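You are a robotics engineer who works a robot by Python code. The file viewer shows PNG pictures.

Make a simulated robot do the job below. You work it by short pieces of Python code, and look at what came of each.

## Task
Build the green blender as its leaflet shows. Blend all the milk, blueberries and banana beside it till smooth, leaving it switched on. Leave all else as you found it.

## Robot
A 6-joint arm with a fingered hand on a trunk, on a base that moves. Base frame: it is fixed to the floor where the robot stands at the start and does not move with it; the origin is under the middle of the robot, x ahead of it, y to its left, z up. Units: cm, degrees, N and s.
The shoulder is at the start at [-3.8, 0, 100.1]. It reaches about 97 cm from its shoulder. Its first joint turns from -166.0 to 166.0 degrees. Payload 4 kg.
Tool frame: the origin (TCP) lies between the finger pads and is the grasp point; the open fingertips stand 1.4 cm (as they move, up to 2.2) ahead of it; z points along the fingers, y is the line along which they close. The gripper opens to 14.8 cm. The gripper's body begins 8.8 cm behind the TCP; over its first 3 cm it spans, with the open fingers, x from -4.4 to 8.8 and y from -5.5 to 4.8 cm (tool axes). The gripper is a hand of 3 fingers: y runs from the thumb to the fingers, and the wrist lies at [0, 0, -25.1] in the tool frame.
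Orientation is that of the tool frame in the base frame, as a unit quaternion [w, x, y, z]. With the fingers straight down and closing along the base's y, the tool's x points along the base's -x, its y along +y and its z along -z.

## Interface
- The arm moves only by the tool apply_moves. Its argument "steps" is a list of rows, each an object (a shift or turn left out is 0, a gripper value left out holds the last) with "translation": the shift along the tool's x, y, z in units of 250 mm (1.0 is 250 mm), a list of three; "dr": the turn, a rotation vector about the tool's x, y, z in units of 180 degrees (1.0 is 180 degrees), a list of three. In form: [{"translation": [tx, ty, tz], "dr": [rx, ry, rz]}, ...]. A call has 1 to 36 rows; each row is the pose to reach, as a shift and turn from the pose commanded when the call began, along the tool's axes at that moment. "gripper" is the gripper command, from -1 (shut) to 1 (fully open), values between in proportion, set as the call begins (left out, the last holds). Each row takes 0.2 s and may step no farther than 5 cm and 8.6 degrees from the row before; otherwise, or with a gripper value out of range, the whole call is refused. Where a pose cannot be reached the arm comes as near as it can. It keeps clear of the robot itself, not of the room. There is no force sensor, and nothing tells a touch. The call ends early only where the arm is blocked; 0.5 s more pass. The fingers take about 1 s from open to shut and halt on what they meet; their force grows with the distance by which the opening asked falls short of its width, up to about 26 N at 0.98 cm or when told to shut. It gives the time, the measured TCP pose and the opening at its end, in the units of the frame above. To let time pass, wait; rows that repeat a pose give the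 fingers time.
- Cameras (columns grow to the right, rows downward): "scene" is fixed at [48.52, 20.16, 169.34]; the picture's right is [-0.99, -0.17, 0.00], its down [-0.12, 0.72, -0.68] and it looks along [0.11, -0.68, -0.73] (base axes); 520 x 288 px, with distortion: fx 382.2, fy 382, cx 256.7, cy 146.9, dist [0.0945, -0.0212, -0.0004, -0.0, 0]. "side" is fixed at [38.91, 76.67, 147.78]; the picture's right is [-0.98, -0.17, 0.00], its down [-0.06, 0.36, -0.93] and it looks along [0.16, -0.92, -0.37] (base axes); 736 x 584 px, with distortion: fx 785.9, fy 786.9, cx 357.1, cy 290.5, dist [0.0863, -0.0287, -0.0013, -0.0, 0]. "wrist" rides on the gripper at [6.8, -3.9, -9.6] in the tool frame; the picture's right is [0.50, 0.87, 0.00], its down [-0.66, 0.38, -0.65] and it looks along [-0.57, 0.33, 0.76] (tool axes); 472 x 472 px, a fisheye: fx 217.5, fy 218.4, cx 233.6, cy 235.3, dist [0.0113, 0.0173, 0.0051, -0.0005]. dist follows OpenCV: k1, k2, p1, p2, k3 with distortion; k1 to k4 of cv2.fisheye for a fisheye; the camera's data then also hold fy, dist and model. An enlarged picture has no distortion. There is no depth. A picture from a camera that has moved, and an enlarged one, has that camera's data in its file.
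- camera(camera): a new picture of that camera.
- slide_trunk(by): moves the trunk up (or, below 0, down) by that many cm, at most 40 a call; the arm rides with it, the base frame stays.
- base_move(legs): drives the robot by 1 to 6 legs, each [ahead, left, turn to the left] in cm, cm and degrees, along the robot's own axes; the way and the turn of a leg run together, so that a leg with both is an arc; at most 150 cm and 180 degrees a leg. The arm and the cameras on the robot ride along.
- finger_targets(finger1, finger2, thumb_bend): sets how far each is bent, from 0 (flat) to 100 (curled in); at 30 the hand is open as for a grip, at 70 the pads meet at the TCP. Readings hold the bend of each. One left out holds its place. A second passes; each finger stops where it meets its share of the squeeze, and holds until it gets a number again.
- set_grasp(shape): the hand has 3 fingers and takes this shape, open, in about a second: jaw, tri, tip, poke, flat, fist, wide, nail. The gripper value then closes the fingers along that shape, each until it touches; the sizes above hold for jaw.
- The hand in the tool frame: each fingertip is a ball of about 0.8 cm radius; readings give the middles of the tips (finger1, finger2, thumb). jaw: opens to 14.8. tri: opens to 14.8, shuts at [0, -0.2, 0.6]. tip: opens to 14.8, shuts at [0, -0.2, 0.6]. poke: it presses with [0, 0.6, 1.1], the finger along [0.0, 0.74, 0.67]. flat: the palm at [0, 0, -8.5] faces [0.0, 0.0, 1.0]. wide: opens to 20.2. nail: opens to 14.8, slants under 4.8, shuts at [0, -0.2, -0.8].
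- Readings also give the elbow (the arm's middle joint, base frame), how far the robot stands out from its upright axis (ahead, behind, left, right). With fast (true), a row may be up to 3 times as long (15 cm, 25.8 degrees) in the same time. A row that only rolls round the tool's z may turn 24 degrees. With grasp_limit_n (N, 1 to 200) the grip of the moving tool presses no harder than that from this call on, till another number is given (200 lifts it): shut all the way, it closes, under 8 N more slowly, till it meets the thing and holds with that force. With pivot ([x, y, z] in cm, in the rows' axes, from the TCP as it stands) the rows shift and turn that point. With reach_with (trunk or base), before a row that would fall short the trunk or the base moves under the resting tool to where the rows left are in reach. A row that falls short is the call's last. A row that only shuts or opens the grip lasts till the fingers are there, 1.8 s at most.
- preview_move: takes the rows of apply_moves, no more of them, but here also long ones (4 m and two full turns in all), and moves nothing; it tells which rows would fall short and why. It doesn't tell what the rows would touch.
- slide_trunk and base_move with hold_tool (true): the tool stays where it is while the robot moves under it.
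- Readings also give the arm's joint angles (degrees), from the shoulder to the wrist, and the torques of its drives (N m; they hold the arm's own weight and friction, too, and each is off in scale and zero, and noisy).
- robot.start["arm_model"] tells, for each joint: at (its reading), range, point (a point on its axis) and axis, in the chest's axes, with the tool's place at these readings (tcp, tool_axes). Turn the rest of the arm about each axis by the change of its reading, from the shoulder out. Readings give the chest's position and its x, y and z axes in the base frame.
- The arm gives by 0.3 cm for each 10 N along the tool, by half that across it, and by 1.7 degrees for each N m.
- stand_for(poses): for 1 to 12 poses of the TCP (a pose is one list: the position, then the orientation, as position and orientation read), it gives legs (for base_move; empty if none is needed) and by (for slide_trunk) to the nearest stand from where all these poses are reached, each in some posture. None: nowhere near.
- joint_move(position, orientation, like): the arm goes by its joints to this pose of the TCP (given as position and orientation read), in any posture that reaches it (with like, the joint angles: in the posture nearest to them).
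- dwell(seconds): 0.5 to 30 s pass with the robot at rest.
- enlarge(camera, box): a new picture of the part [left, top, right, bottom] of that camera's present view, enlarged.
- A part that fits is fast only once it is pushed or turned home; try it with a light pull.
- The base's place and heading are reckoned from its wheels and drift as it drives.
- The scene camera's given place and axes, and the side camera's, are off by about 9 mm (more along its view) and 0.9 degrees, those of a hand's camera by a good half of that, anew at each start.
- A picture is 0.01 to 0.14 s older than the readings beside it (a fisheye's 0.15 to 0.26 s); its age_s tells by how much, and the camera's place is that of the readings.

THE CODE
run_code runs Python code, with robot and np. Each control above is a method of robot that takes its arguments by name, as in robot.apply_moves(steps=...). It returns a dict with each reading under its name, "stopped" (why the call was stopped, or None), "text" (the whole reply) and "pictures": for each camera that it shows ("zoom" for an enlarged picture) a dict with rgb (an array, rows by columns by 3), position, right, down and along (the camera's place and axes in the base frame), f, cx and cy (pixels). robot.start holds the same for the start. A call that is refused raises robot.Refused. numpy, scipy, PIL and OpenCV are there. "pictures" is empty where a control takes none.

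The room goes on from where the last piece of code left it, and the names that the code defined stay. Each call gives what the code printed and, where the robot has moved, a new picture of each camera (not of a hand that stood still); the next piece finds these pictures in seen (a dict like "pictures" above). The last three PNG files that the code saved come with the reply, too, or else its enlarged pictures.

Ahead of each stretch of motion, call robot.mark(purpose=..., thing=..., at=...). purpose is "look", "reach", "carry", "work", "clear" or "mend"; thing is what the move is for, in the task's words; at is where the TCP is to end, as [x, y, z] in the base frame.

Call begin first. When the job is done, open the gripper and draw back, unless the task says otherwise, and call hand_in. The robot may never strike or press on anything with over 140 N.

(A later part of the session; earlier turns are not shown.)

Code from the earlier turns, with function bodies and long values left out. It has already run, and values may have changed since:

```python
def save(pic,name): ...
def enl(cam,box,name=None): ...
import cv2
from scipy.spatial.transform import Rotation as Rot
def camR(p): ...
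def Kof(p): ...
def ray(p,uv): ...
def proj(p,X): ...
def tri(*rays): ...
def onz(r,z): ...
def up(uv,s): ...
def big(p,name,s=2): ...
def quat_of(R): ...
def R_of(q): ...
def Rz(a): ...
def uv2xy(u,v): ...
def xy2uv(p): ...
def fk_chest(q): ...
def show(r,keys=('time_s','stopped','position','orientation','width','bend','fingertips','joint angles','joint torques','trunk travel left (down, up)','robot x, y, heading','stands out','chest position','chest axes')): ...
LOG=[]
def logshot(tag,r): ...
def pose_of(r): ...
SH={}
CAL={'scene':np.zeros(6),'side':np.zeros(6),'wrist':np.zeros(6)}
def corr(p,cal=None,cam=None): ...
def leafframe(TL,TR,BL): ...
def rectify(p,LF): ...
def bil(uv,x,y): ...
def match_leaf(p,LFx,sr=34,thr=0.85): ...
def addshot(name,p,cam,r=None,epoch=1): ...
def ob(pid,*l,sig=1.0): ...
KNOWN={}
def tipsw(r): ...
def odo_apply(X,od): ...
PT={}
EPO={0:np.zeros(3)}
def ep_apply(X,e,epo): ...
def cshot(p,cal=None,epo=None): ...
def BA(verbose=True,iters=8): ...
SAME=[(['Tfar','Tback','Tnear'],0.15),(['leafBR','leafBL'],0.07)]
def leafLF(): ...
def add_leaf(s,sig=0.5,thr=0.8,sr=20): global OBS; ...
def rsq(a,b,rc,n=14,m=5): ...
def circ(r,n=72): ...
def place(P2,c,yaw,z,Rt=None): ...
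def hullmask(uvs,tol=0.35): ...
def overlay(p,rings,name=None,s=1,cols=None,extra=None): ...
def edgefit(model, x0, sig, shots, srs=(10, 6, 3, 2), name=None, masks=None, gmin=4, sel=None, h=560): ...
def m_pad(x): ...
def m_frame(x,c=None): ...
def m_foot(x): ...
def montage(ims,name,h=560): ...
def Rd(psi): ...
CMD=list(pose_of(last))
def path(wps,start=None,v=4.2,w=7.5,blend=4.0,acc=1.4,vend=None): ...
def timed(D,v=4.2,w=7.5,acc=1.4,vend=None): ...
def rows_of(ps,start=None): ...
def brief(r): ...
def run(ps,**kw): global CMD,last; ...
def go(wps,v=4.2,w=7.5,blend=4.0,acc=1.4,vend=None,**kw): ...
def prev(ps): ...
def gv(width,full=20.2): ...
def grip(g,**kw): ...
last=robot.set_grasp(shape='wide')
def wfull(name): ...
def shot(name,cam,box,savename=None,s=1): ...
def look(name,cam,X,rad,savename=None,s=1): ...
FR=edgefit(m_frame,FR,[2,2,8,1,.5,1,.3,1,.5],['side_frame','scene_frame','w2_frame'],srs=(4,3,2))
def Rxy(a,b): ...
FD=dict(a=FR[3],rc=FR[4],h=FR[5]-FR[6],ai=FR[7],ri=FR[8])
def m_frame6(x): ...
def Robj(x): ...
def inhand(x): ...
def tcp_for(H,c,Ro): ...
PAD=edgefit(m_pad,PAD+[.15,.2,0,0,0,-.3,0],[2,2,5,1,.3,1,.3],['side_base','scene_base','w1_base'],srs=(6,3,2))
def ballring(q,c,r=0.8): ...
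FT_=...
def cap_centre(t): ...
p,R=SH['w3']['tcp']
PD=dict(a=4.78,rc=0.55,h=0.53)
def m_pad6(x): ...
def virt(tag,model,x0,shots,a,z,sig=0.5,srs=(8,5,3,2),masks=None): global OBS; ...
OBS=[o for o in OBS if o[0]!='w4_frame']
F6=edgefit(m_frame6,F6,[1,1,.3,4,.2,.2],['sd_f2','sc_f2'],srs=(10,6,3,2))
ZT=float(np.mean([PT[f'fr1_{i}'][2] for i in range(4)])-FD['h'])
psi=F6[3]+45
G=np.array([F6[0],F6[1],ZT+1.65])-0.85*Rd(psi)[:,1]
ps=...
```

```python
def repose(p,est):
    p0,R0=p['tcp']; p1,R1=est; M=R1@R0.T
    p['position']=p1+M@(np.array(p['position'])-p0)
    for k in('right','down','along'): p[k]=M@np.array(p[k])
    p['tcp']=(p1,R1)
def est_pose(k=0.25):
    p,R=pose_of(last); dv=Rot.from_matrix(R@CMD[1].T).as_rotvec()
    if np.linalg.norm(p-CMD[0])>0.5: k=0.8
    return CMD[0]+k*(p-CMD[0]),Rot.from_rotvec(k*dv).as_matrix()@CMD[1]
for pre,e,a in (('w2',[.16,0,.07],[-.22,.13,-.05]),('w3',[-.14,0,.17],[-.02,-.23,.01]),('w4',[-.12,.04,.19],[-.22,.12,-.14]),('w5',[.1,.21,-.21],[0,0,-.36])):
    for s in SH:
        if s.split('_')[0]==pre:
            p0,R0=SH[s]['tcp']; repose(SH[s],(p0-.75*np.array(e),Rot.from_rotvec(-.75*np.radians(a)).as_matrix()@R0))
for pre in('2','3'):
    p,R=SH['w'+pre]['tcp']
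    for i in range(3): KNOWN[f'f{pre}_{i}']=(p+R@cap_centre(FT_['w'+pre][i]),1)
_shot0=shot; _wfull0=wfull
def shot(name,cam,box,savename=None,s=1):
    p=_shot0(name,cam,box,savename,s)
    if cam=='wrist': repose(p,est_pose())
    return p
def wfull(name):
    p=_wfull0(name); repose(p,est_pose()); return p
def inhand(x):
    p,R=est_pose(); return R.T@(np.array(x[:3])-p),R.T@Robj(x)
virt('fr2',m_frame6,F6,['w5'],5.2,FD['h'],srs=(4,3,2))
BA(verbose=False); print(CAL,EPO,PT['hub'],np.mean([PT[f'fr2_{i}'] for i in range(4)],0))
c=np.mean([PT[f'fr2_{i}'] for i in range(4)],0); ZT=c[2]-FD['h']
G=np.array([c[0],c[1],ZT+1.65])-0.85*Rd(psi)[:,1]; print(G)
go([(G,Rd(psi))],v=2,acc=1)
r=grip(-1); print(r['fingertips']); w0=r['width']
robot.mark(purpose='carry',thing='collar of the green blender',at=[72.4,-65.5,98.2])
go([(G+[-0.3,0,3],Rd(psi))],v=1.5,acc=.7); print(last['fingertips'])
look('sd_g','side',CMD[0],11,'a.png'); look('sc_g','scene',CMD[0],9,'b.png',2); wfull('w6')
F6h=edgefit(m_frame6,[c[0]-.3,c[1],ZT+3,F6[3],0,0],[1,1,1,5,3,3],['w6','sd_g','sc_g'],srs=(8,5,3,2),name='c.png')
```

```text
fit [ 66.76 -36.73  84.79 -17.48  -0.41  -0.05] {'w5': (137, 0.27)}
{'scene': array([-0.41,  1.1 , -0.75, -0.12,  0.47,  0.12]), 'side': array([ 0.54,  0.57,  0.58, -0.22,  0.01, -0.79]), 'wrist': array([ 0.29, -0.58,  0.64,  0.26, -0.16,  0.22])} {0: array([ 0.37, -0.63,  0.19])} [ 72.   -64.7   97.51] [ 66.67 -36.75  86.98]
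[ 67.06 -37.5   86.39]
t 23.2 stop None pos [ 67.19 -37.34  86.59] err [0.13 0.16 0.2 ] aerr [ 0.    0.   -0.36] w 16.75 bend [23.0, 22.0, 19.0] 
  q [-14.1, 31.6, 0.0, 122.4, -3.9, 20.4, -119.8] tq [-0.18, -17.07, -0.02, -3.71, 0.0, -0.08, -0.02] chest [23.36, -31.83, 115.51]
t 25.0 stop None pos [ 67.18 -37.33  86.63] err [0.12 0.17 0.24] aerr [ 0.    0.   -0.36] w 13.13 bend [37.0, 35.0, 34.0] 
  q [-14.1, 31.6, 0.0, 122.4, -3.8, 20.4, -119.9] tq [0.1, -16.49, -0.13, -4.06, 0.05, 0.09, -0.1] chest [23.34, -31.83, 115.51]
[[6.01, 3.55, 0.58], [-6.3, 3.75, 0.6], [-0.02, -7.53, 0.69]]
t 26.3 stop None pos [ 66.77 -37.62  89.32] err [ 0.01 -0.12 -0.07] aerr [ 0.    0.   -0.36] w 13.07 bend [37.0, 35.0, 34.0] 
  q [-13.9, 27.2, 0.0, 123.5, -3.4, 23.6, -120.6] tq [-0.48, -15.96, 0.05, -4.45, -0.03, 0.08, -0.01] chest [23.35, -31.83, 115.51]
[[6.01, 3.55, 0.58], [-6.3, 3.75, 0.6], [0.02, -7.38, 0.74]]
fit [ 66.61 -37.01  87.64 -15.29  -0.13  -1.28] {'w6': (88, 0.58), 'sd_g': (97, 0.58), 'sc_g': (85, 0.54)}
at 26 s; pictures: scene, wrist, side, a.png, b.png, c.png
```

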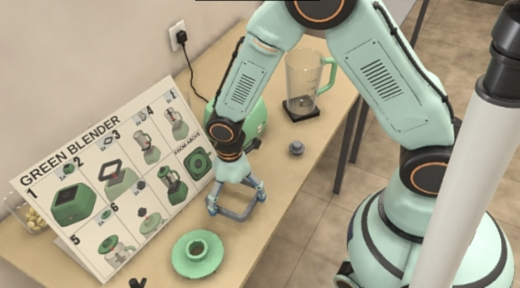

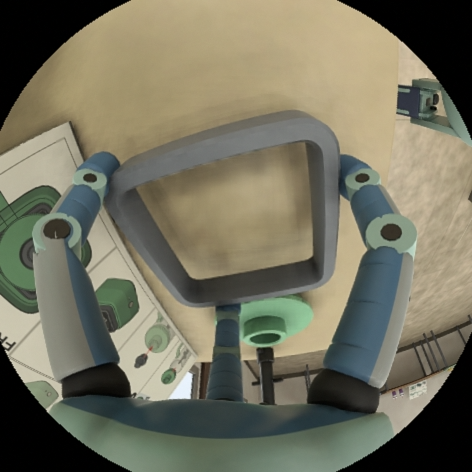

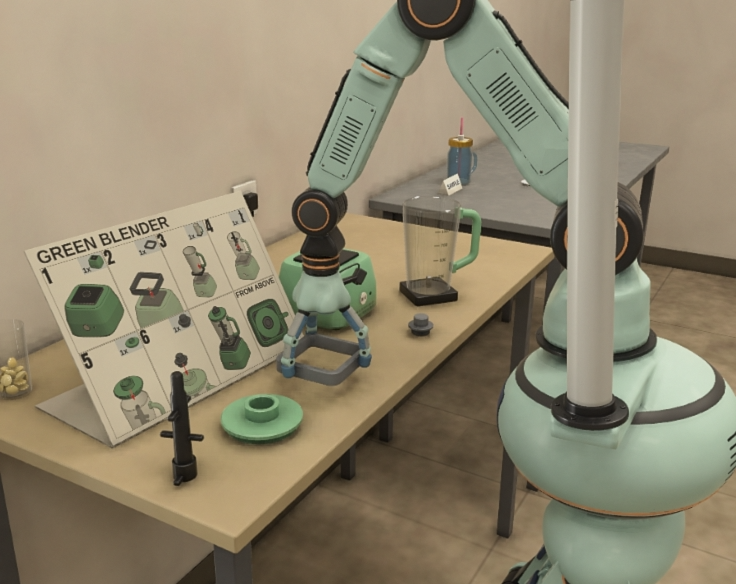

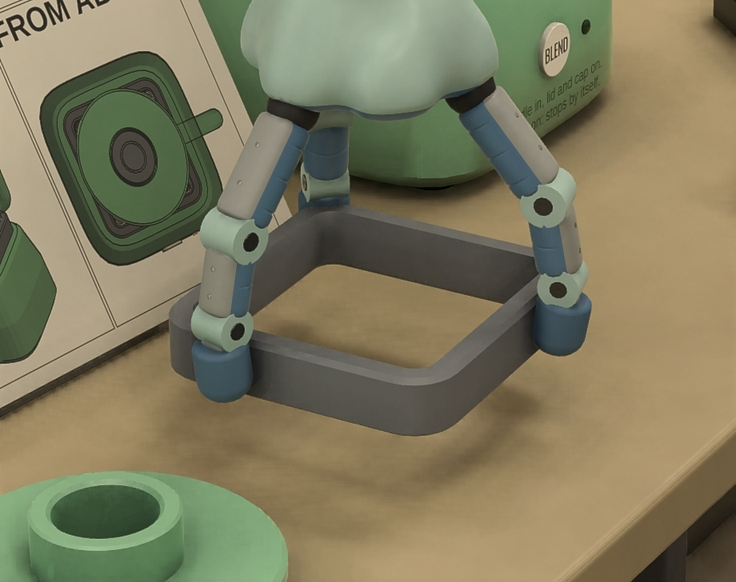

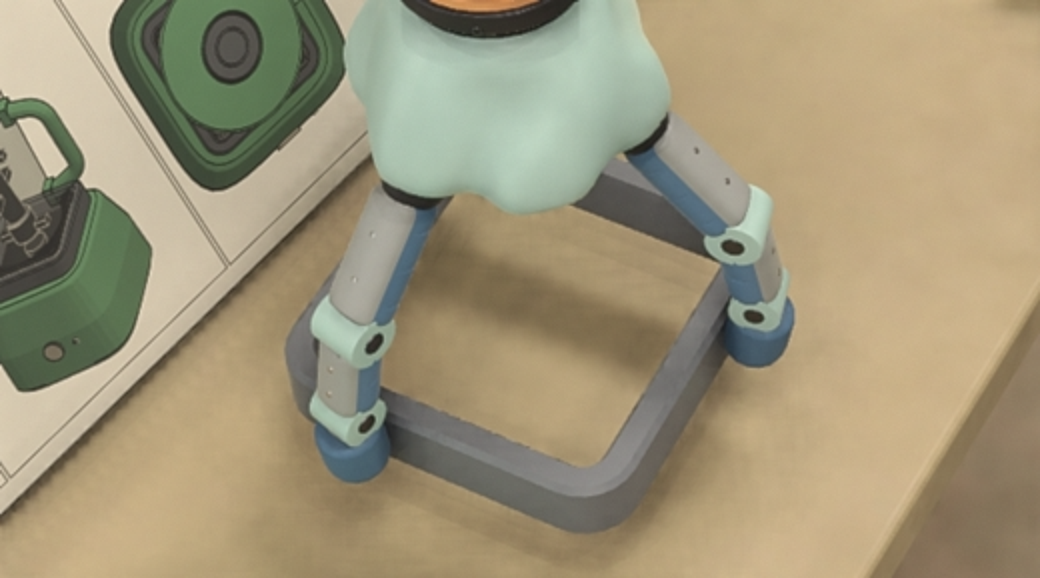

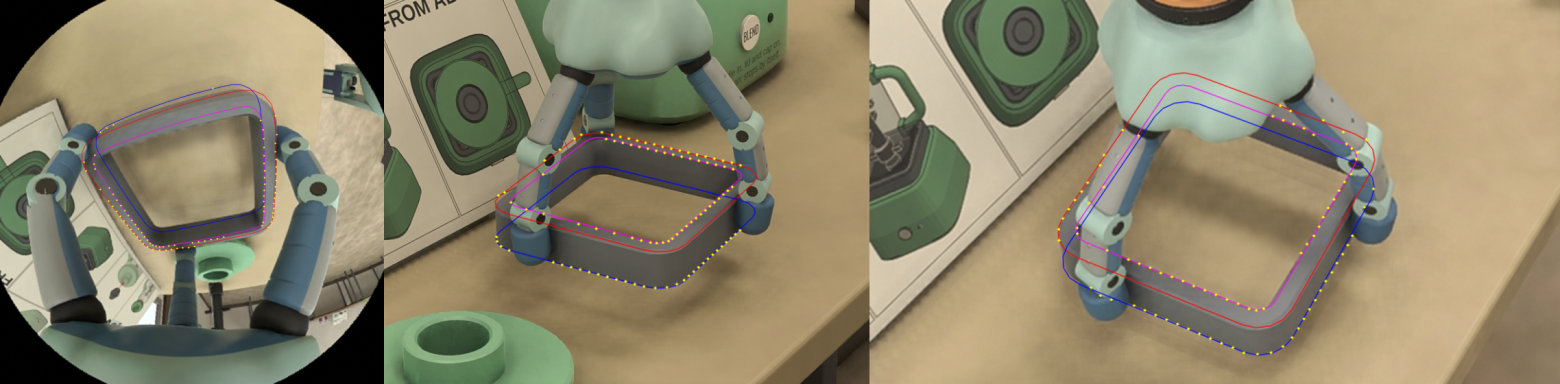

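```python
x=edgefit(m_frame6,F6h,[1,1,1,5,3,3],['w6'],srs=(12,9,6,4,3,2),name='a.png',h=900)
x2=edgefit(m_frame6,x,[1,1,1,5,3,3],['sd_g','sc_g'],srs=(10,6,3,2),name='b.png')
x3=edgefit(m_frame6,x,[1,1,1,5,3,3],['w6','sd_g','sc_g'],srs=(8,6,3,2),name='c.png')
```

```text
fit [ 66.7  -36.8   87.69 -16.18  -0.3    0.26] {'w6': (138, 0.27)}
fit [ 66.51 -37.08  87.57 -16.86  -0.07  -0.06] {'sd_g': (114, 0.48), 'sc_g': (83, 0.37)}
fit [ 66.61 -36.99  87.65 -15.16  -0.15  -1.26] {'w6': (96, 0.59), 'sd_g': (94, 0.57), 'sc_g': (81, 0.55)}
at 26 s; pictures: a.png, b.png, c.png
```

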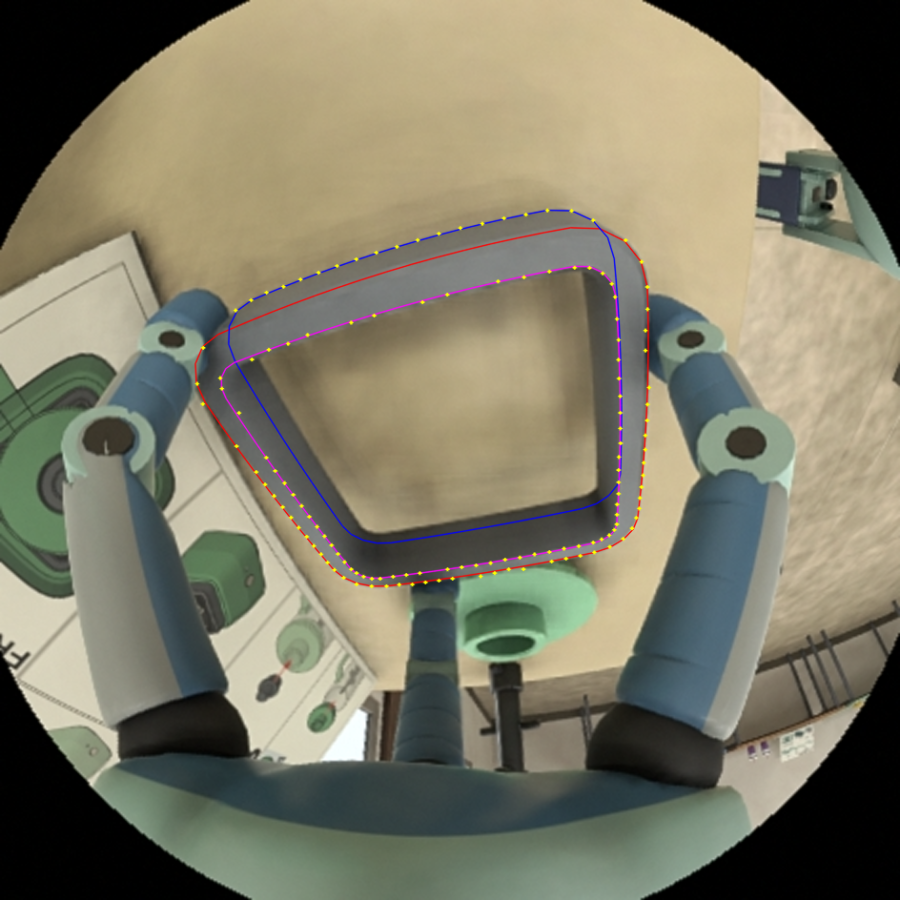

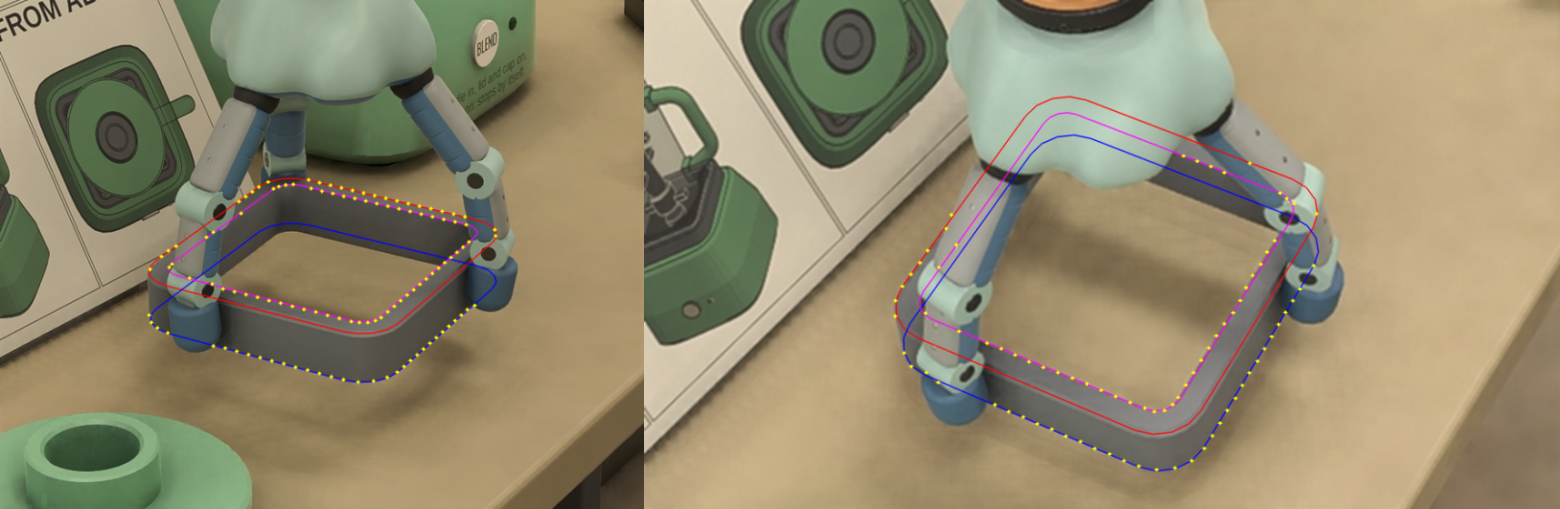

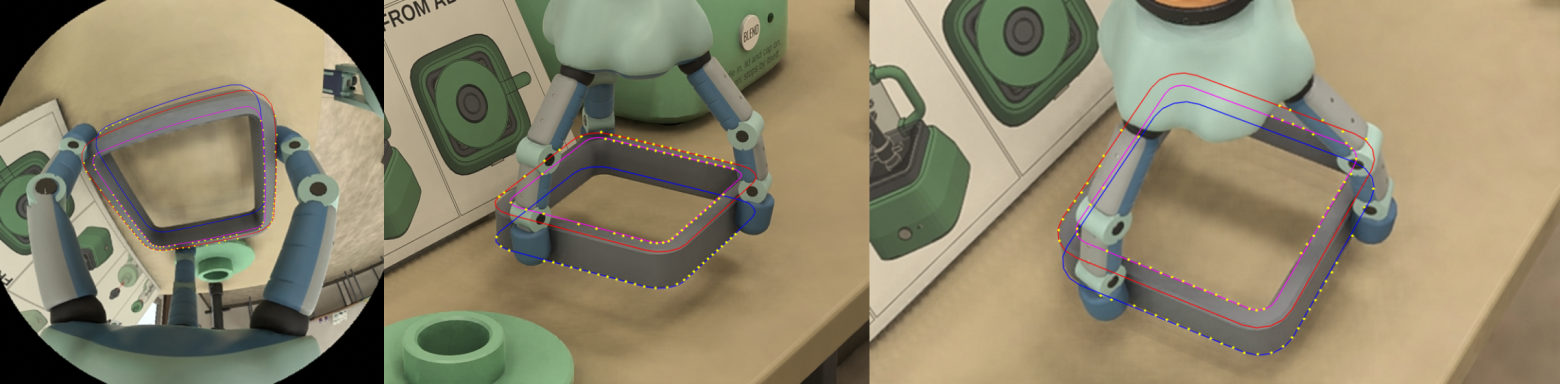

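```python
HF=inhand(x)
def padpose():
    P=np.array([PT[f'pad_{i}'] for i in range(4)]); d=(P[0]-P[1]+P[3]-P[2]); e=(P[0]-P[3]+P[1]-P[2])
    return P.mean(0),(np.degrees(np.arctan2(d[1],d[0]))+np.degrees(np.arctan2(e[1],e[0]))-90)/2
pc,pyaw=padpose(); print(pc,pyaw)
p1,R1=tcp_for(HF,pc+[0,0,1.0],Rz(pyaw)); print(p1)
ps=path([(CMD[0]+[-0.8,0,7],CMD[1]),(np.array([64.8,-42,102.5]),Rd(26)),(np.array([67.5,-58,102.5]),Rd(25)),(p1+[0,0,2.5],R1),(p1,R1)],v=3.2,blend=4,acc=1.0); prev(ps)
run(ps); print(last['fingertips'])
look('sd_g','side',pc+[0,0,1],9.5,'a.png'); look('sc_g','scene',pc+[0,0,1],9,'b.png',2); wfull('w7')
xw=edgefit(m_frame6,[*(pc+[0,0,1.0]),pyaw,0,0],[1,1,1,5,3,3],['w7'],srs=(9,6,4,3,2),name='c.png',h=900)
```

```text
[ 72.   -64.71  96.84] -19.755054149153004
[ 72.01 -65.45  99.51]
every row is in reach
fingertips at the last pose, as now bent (base frame): [[65.0, -64.6, 98.9], [76.2, -59.5, 99.0], [74.9, -72.2, 98.9]]
t 29.9 stop None pos [ 71.87 -65.38  99.48] err [-0.14  0.07 -0.03] aerr [-0.01  0.1   0.13] w 12.99 bend [37.0, 35.0, 34.0] 
  q [15.6, 32.6, 0.0, 88.5, 2.4, 53.3, -151.1] tq [0.49, -20.68, -0.02, -7.06, -0.07, -0.09, -0.01] chest [23.35, -31.83, 115.51]
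[[5.87, 3.52, 0.76], [-6.26, 3.63, 0.63], [-0.02, -7.5, 0.6]]
fit [ 72.18 -64.91  97.92 -19.99  -0.62  -0.36] {'w7': (147, 0.27)}
at 30 s; pictures: scene, wrist, side, a.png, b.png, c.png
```

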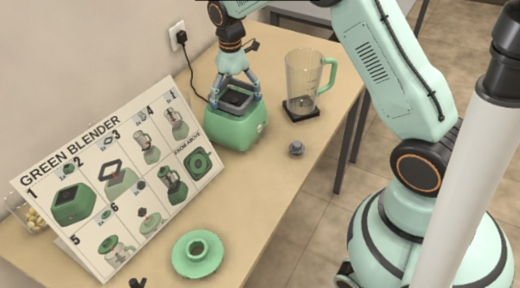

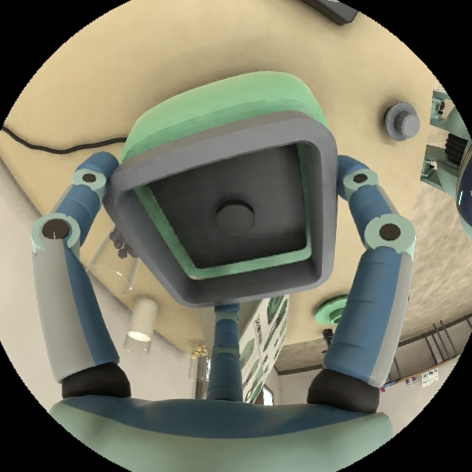

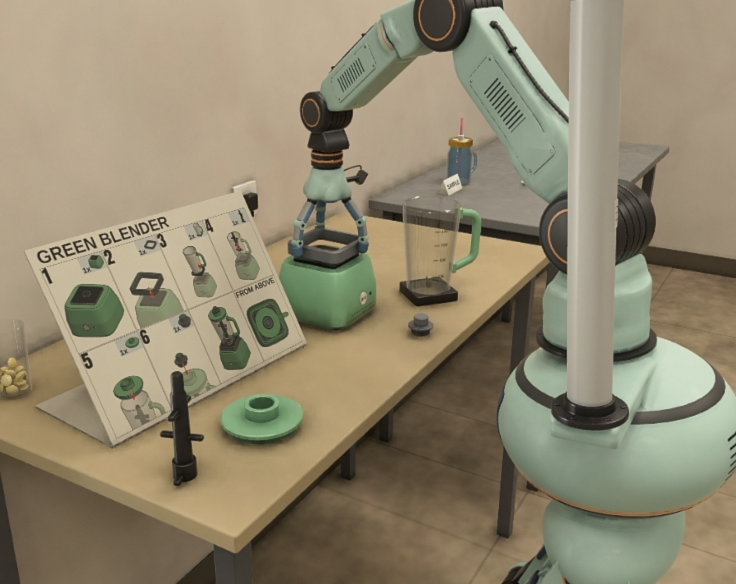

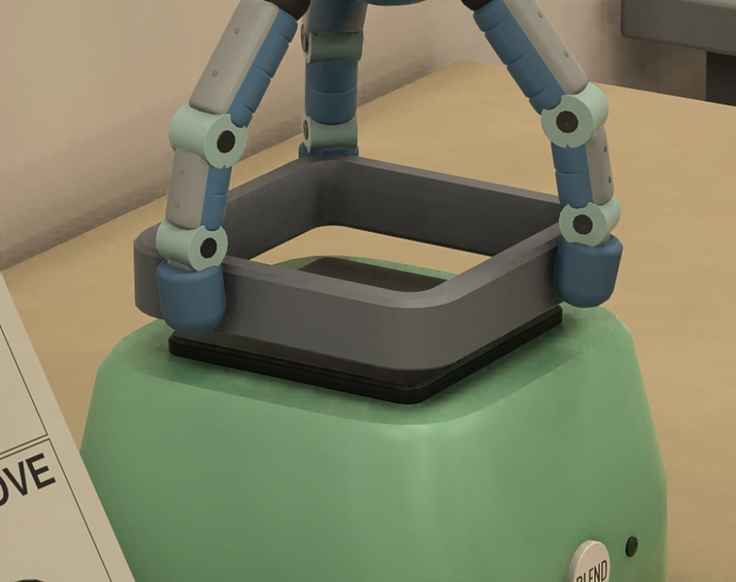

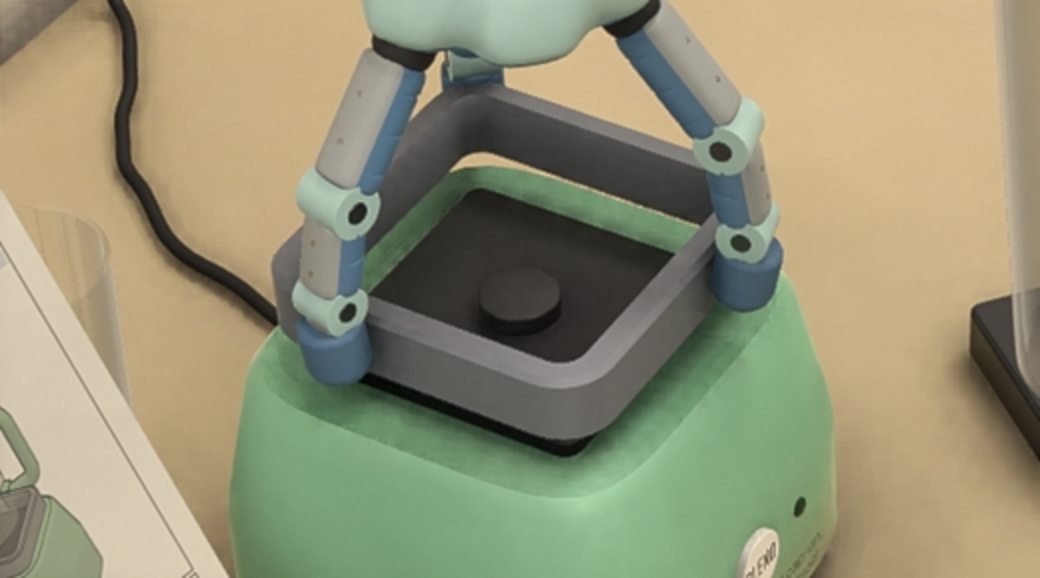

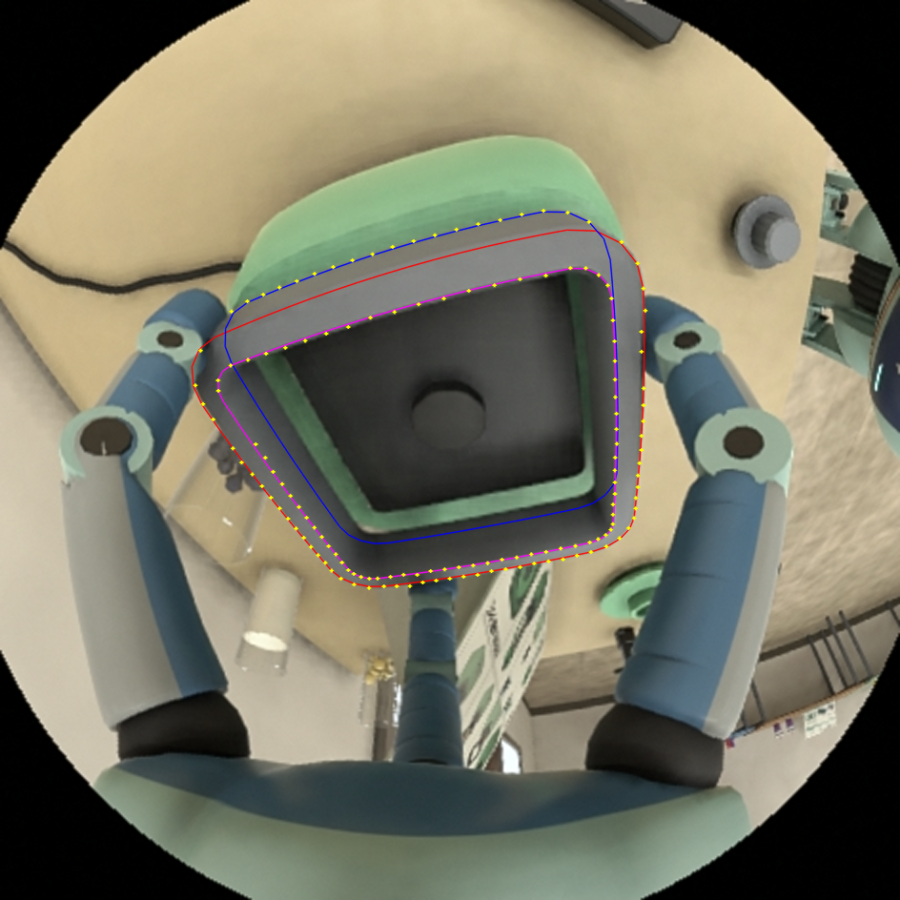

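```python
shot('w7_in','wrist',[130,130,325,295]); shot('w7_gl','wrist',[75,215,225,400],'c.png',2); shot('w7_cap','wrist',[370,85,440,155])
def inpoly(q,ring,m):
    P=proj(q,ring).astype(np.float32); return lambda u: cv2.pointPolygonTest(P,(float(u[0]),float(u[1])),True)>m
mk={'w7_in':inpoly(cshot(SH['w7_in']),m_frame6(xw)[2][0],10)}
xp=edgefit(m_pad6,[*pc,pyaw,0,0],[1,1,.2,3,.2,.2],['w7_in'],srs=(7,5,3,2),name='a.png',masks=mk,h=800)
xf=edgefit(m_frame6,xw,[1,1,1,5,3,3],['sd_g','sc_g'],srs=(12,8,6,3,2),name='b.png')
xpf=edgefit(m_pad6,[*pc,pyaw,0,0],[1,1,.5,3,.2,.2],['side_base','scene_base'],srs=(5,3,2))
print('wrist',xw-xp,'fixed',xf-xpf)
```

```text
fit [ 72.22 -64.53  96.79 -19.71  -0.08  -0.08] {'w7_in': (52, 0.23)}
fit [ 71.99 -65.08  97.72 -20.1   -0.29  -0.28] {'sd_g': (114, 0.6), 'sc_g': (118, 0.22)}
fit [ 72.   -64.7   96.85 -19.84  -0.09   0.17] {'side_base': (78, 0.21), 'scene_base': (79, 0.24)}
wrist [-0.04 -0.38  1.13 -0.28 -0.55 -0.28] fixed [-0.01 -0.39  0.87 -0.26 -0.19 -0.46]
at 30 s; pictures: c.png, a.png, b.png
```

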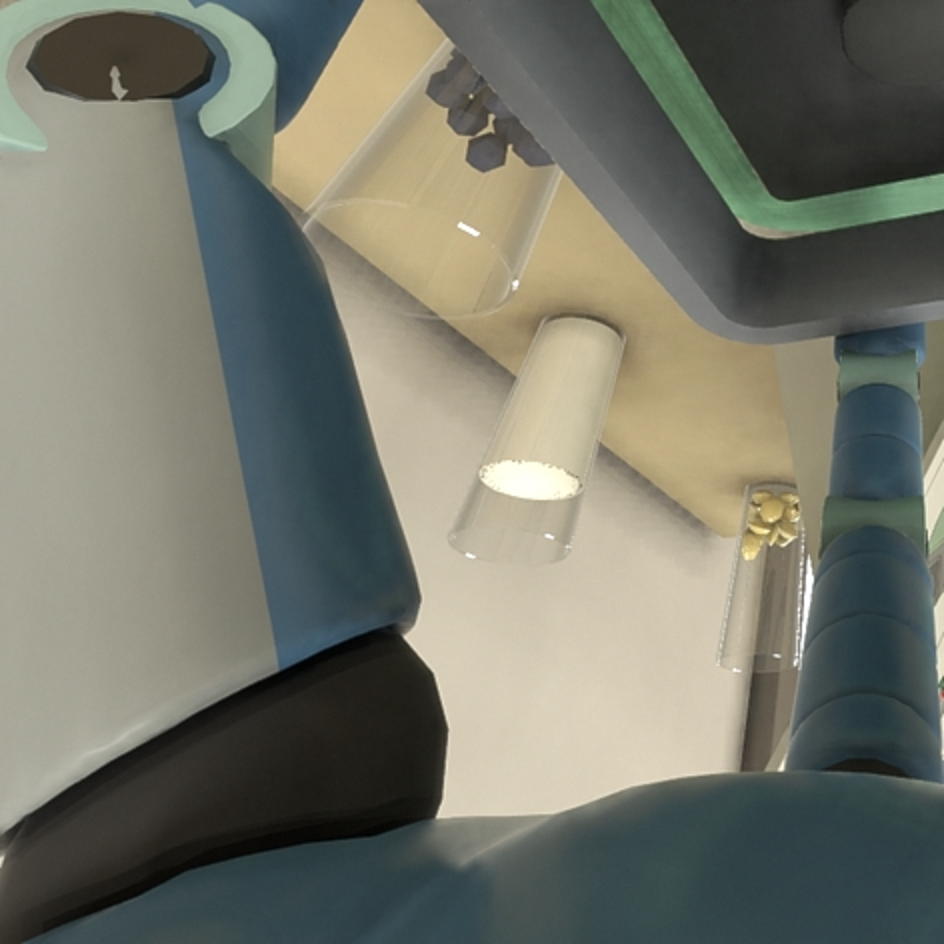

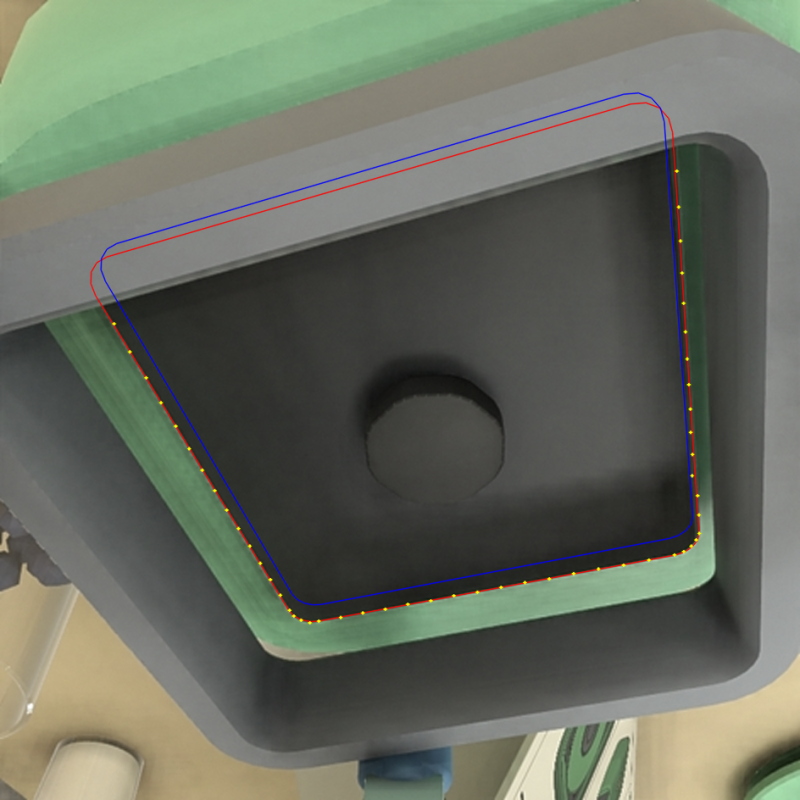

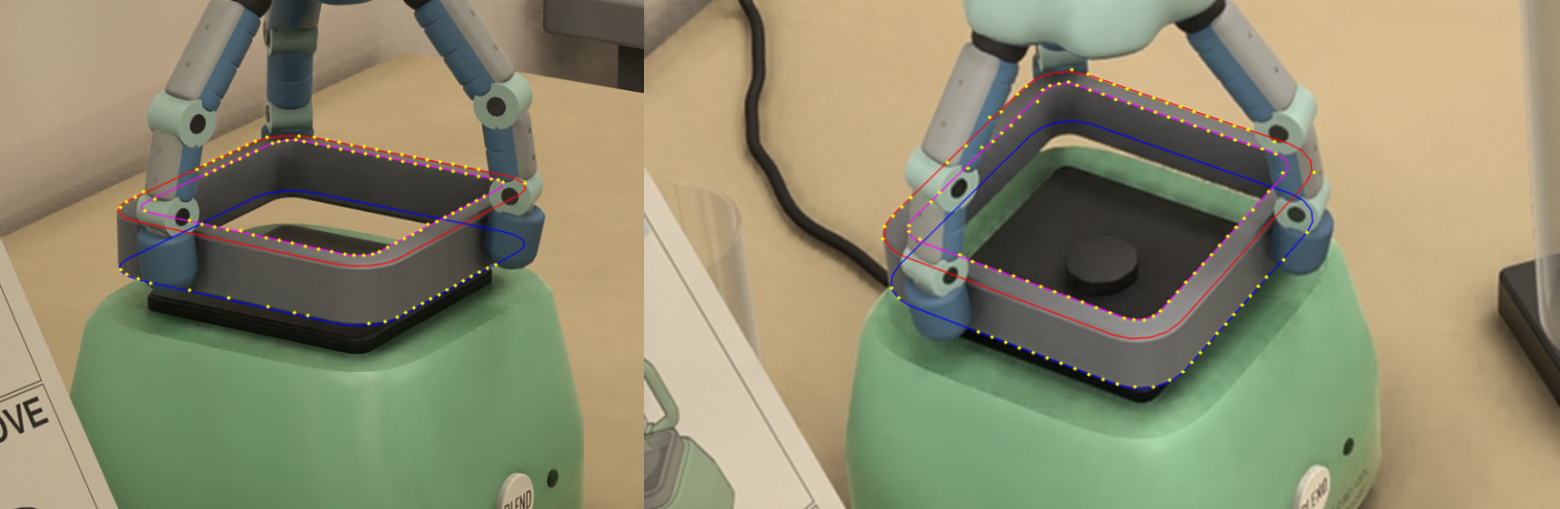

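```python
shot('w7_milk','wrist',[118,290,165,360]); shot('w7_ban','wrist',[178,335,222,392]); shot('w7_blue','wrist',[82,222,148,300])
def tq(n=1): return np.array(last['joint torques'])
Rn=Rxy(0.35,0.35)@Rz(0.27)@CMD[1]; P0=CMD[0]+[0.02,0.39,0]; seat=P0-[0,0,1.55]
robot.mark(purpose='work',thing='collar of the green blender',at=seat.tolist())
go([(P0-[0,0,0.3],Rn),(seat-[0,0,0.4],Rn)],v=0.5,acc=0.5,blend=0.3); print(last['fingertips'])
look('sd_g','side',pc+[0,0,1],9.5,'a.png'); look('sc_g','scene',pc+[0,0,1],9); wfull('w8')
xf=edgefit(m_frame6,[pc[0],pc[1],pc[2]-.55,pyaw,0,0],[1,1,1,5,3,3],['sd_g','sc_g'],srs=(12,8,6,3,2),name='b.png')
print(xf-xpf)
```

```text
t 31.6 stop None pos [ 71.93 -65.08  97.95] err [-0.1  -0.02  0.39] aerr [-0.17 -0.09 -0.14] w 12.99 bend [37.0, 35.0, 34.0] 
  q [15.2, 34.0, 0.0, 89.0, 2.5, 51.9, -150.9] tq [0.02, -14.97, -0.08, -3.9, 0.0, -0.33, 0.0] chest [23.32, -31.8, 115.47]
[[5.87, 3.52, 0.76], [-6.26, 3.63, 0.63], [-0.02, -7.5, 0.6]]
fit [ 72.04 -64.7   96.27 -19.77  -0.03   0.01] {'sd_g': (113, 0.49), 'sc_g': (116, 0.25)}
[ 0.04 -0.01 -0.58  0.07  0.06 -0.16]
at 32 s; pictures: scene, wrist, side, a.png, b.png
```

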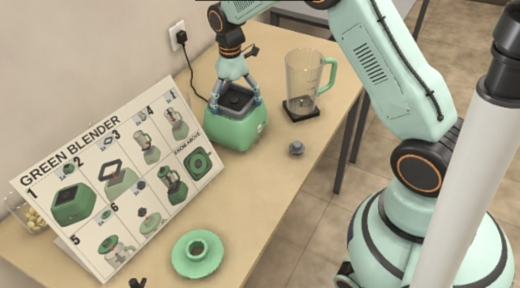

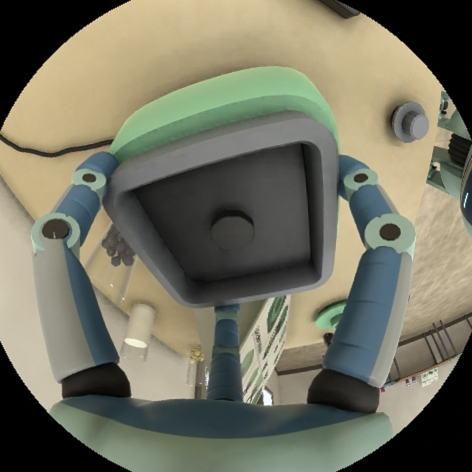

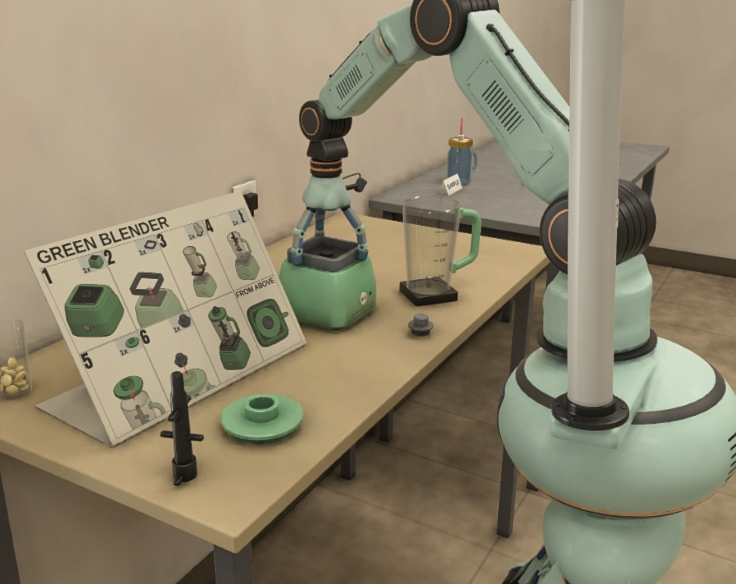

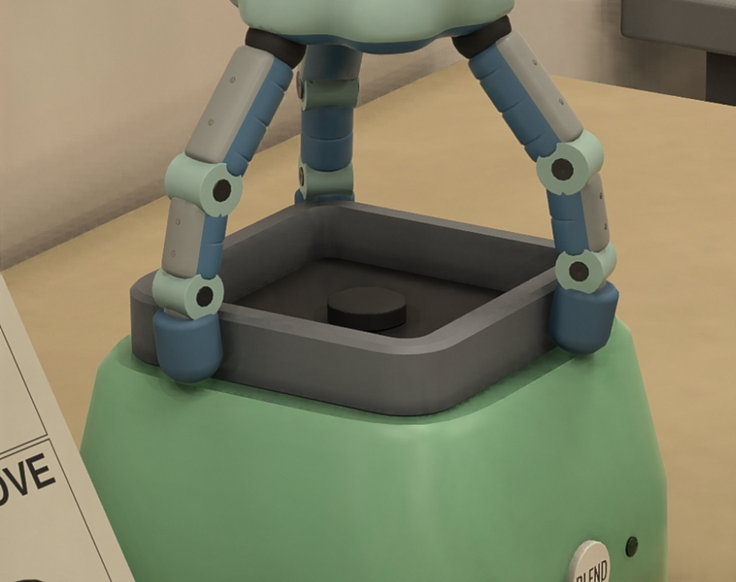

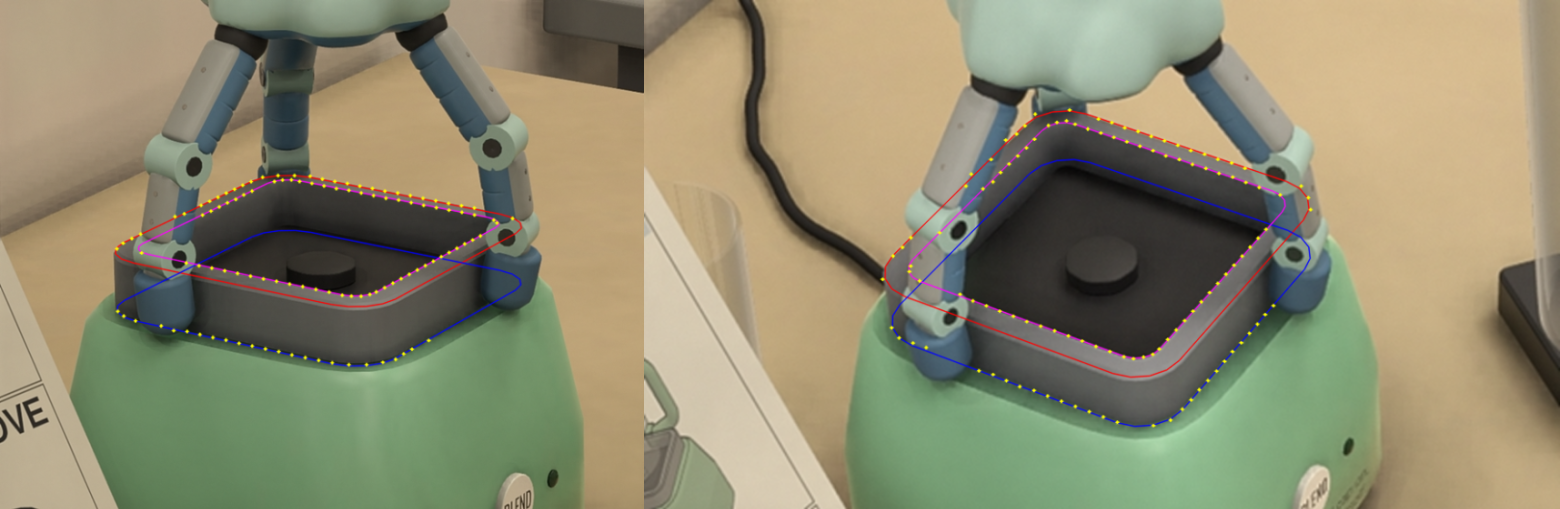

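```python
xseat=xf.copy()
go([(seat+[0,0,0.3],Rn)],v=0.5,acc=0.5); print(last['fingertips'])
look('sd_g','side',pc+[0,0,1],9.5,'a.png'); look('sc_g','scene',pc+[0,0,1],9)
xf=edgefit(m_frame6,xseat,[1,1,1,5,3,3],['sd_g','sc_g'],srs=(12,8,6,3,2))
print(xf-xseat)
```

```text
t 32.7 stop None pos [ 72.08 -65.07  98.27] err [ 0.05 -0.01  0.01] aerr [-0.17 -0.09 -0.02] w 13.0 bend [37.0, 35.0, 34.0] 
  q [15.2, 33.6, 0.0, 89.0, 2.5, 52.2, -151.0] tq [0.17, -20.94, -0.02, -7.42, 0.29, -0.27, -0.07] chest [23.37, -31.84, 115.46]
[[5.87, 3.52, 0.76], [-6.26, 3.63, 0.63], [-0.02, -7.5, 0.6]]
fit [ 72.06 -64.72  96.5  -19.79  -0.12  -0.16] {'sd_g': (100, 0.45), 'sc_g': (105, 0.26)}
[ 0.03 -0.02  0.23 -0.03 -0.08 -0.17]
at 33 s; pictures: scene, wrist, side, a.png
```

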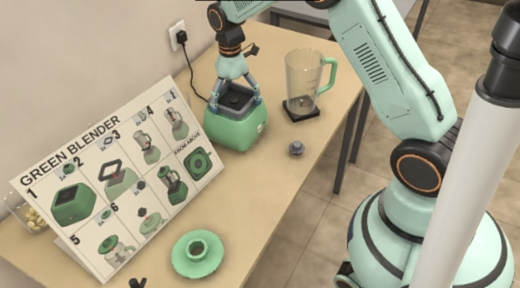

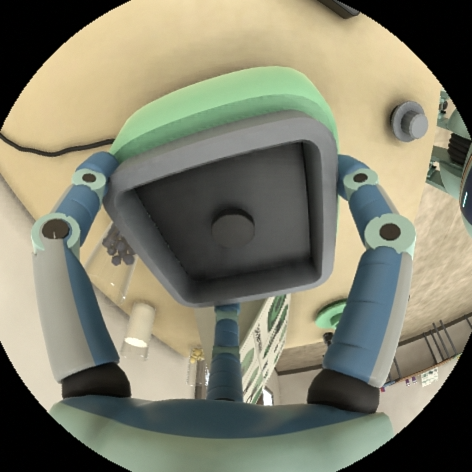

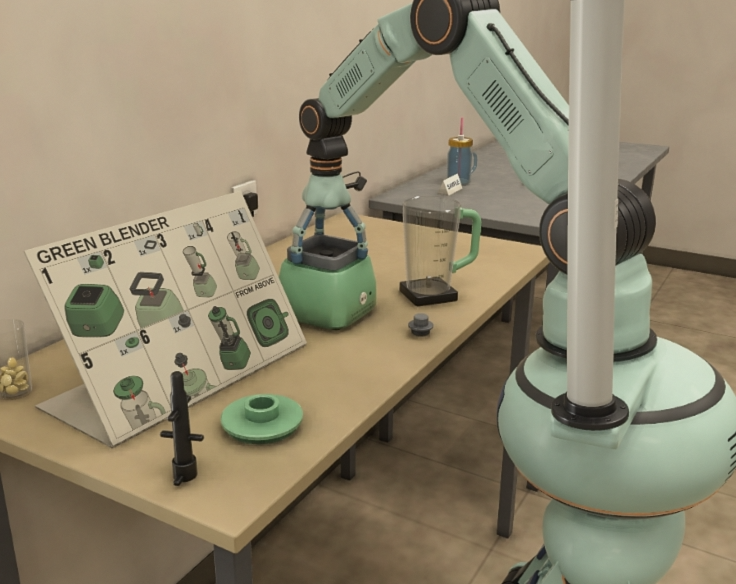

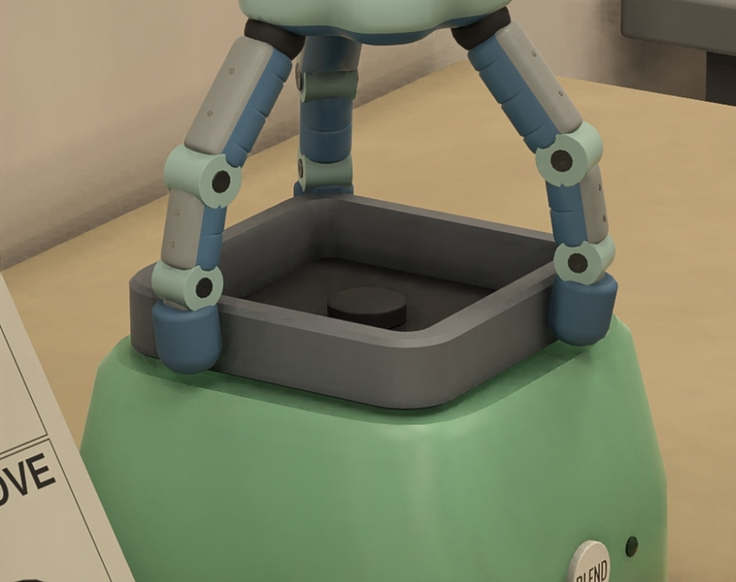

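```python
robot.mark(purpose='work',thing='collar of the green blender',at=seat.tolist())
go([(seat+[0,0,0.05],Rn)],v=0.5,acc=0.5)
run([(seat+[0,0,0.05],Rn),(seat+[0,0,0.05],Rn),(seat+[0,0,0.3],Rn),(seat+[0,0,0.6],Rn)],gripper=gv(14.6)); print(last['fingertips'])
r=grip(-1); print(r['fingertips']); seat2=seat+[0,0,0.6]
go([(seat2-[0,0,1.0],Rn)],v=0.35,acc=0.5); print(last['fingertips'])
look('sd_g','side',pc+[0,0,1],9.5,'a.png'); look('sc_g','scene',pc+[0,0,1],9)
xf=edgefit(m_frame6,xseat,[1,1,1,5,3,3],['sd_g','sc_g'],srs=(12,8,6,3,2)); print(xf-xseat)
```

```text
t 33.6 stop None pos [ 71.92 -65.02  97.99] err [-0.11  0.04 -0.02] aerr [-0.17 -0.09 -0.02] w 13.0 bend [37.0, 35.0, 34.0] 
  q [15.2, 33.8, 0.0, 89.0, 2.4, 52.0, -150.9] tq [0.09, -20.06, 0.04, -7.29, 0.29, -0.11, -0.07] chest [23.37, -31.84, 115.46]
t 35.4 stop None pos [ 71.98 -65.04  98.61] err [-0.05  0.02  0.05] aerr [-0.17 -0.09 -0.02] w 14.53 bend [31.0, 31.0, 31.0] 
  q [15.2, 33.3, 0.0, 88.9, 2.5, 52.6, -150.9] tq [0.56, -19.47, -0.24, -7.17, 0.01, -0.04, -0.05] chest [23.39, -31.98, 115.42]
[[7.02, 4.07, 0.62], [-7.09, 4.02, 0.64], [0.03, -8.13, 0.53]]
t 36.5 stop None pos [ 71.95 -65.04  98.59] err [-0.08  0.02  0.03] aerr [-0.17 -0.09 -0.02] w 13.27 bend [37.0, 35.0, 33.0] 
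  q [15.2, 33.4, 0.0, 88.9, 2.5, 52.5, -150.9] tq [0.31, -19.97, 0.11, -7.49, -0.03, -0.07, -0.08] chest [23.37, -31.98, 115.42]
[[5.99, 3.5, 0.59], [-6.29, 3.64, 0.67], [-0.08, -7.66, 0.58]]
t 37.5 stop None pos [ 71.87 -65.04  98.48] err [-0.16  0.02  0.92] aerr [-0.17 -0.09 -0.38] w 12.83 bend [38.0, 35.0, 35.0] 
  q [15.2, 33.7, 0.0, 88.8, 2.6, 52.4, -150.8] tq [-0.44, -9.04, -0.14, -0.52, 0.31, -0.17, -0.17] chest [23.11, -32.03, 115.41]
[[5.9, 3.42, 0.5], [-6.19, 3.7, 0.58], [0.02, -7.51, 0.57]]
fit [ 72.02 -64.76  96.27 -18.86  -0.04   0.06] {'sd_g': (121, 0.47), 'sc_g': (118, 0.24)}
[-0.02 -0.05 -0.    0.91 -0.    0.05]
at 38 s; pictures: scene, wrist, side, a.png
```

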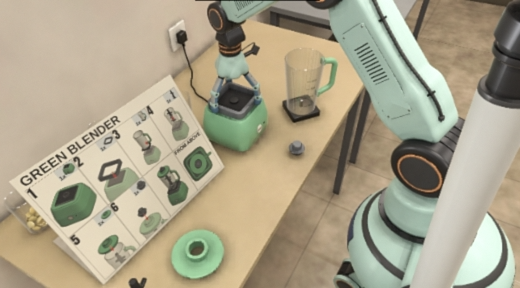

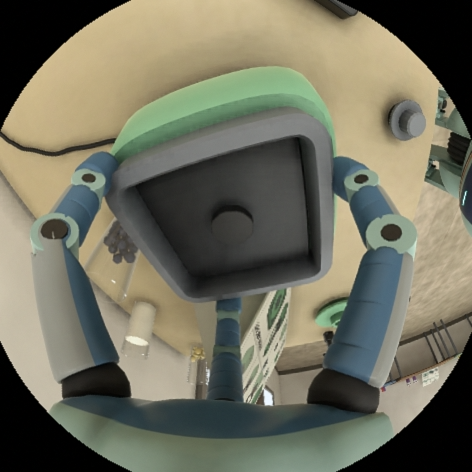

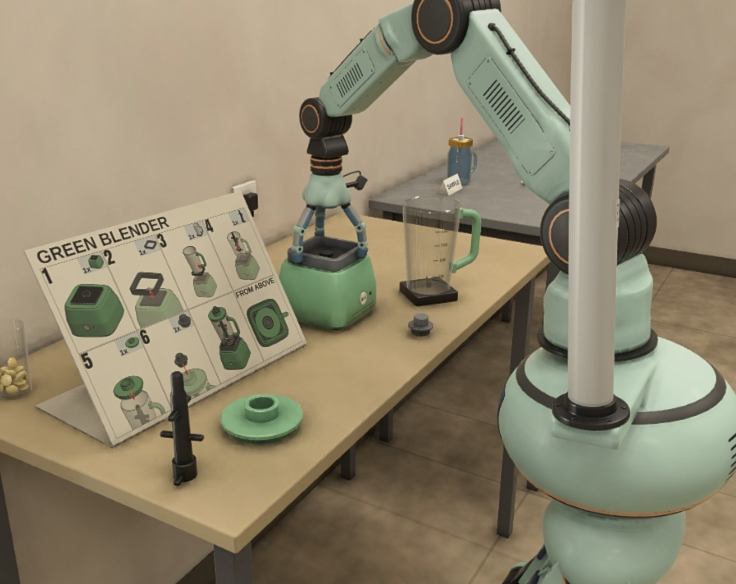

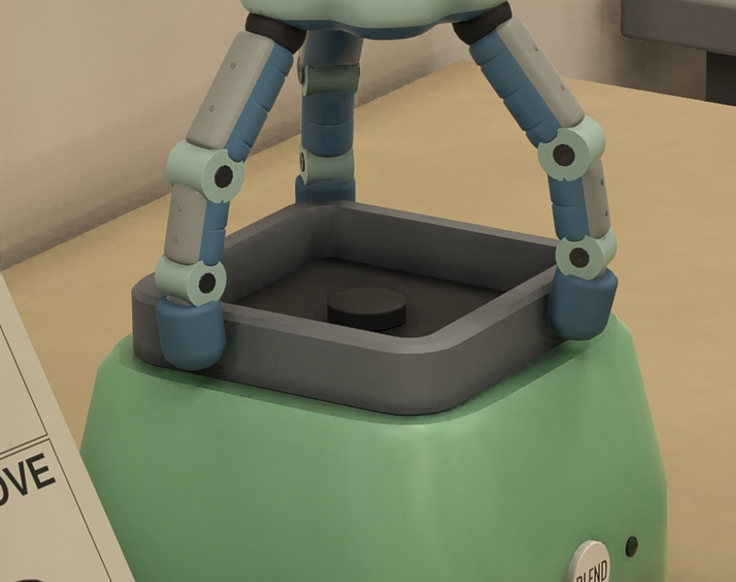

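```python
xs2=xf.copy()
go([(seat2+[0,0,0.2],Rn)],v=0.5,acc=0.5); print(last['fingertips'])
look('sd_g','side',pc+[0,0,1],9.5,'a.png'); look('sc_g','scene',pc+[0,0,1],9)
xf=edgefit(m_frame6,xs2,[1,1,1,5,3,3],['sd_g','sc_g'],srs=(12,8,6,3,2)); print(xf-xs2)
```

```text
t 38.6 stop None pos [ 71.84 -65.05  98.63] err [-0.19  0.01 -0.13] aerr [ 0.15  0.1  -0.27] w 12.83 bend [38.0, 35.0, 35.0] 
  q [15.2, 33.3, 0.0, 88.8, 2.5, 52.8, -150.7] tq [-0.65, -21.55, -0.15, -8.06, 0.28, -0.58, -0.15] chest [23.33, -32.0, 115.42]
[[5.72, 3.44, 0.62], [-6.23, 3.76, 0.68], [0.02, -7.51, 0.57]]
fit [ 72.02 -64.75  96.4  -18.96  -0.16  -0.01] {'sd_g': (105, 0.46), 'sc_g': (106, 0.29)}
[ 0.01  0.01  0.13 -0.1  -0.12 -0.07]
at 39 s; pictures: scene, wrist, side, a.png
```

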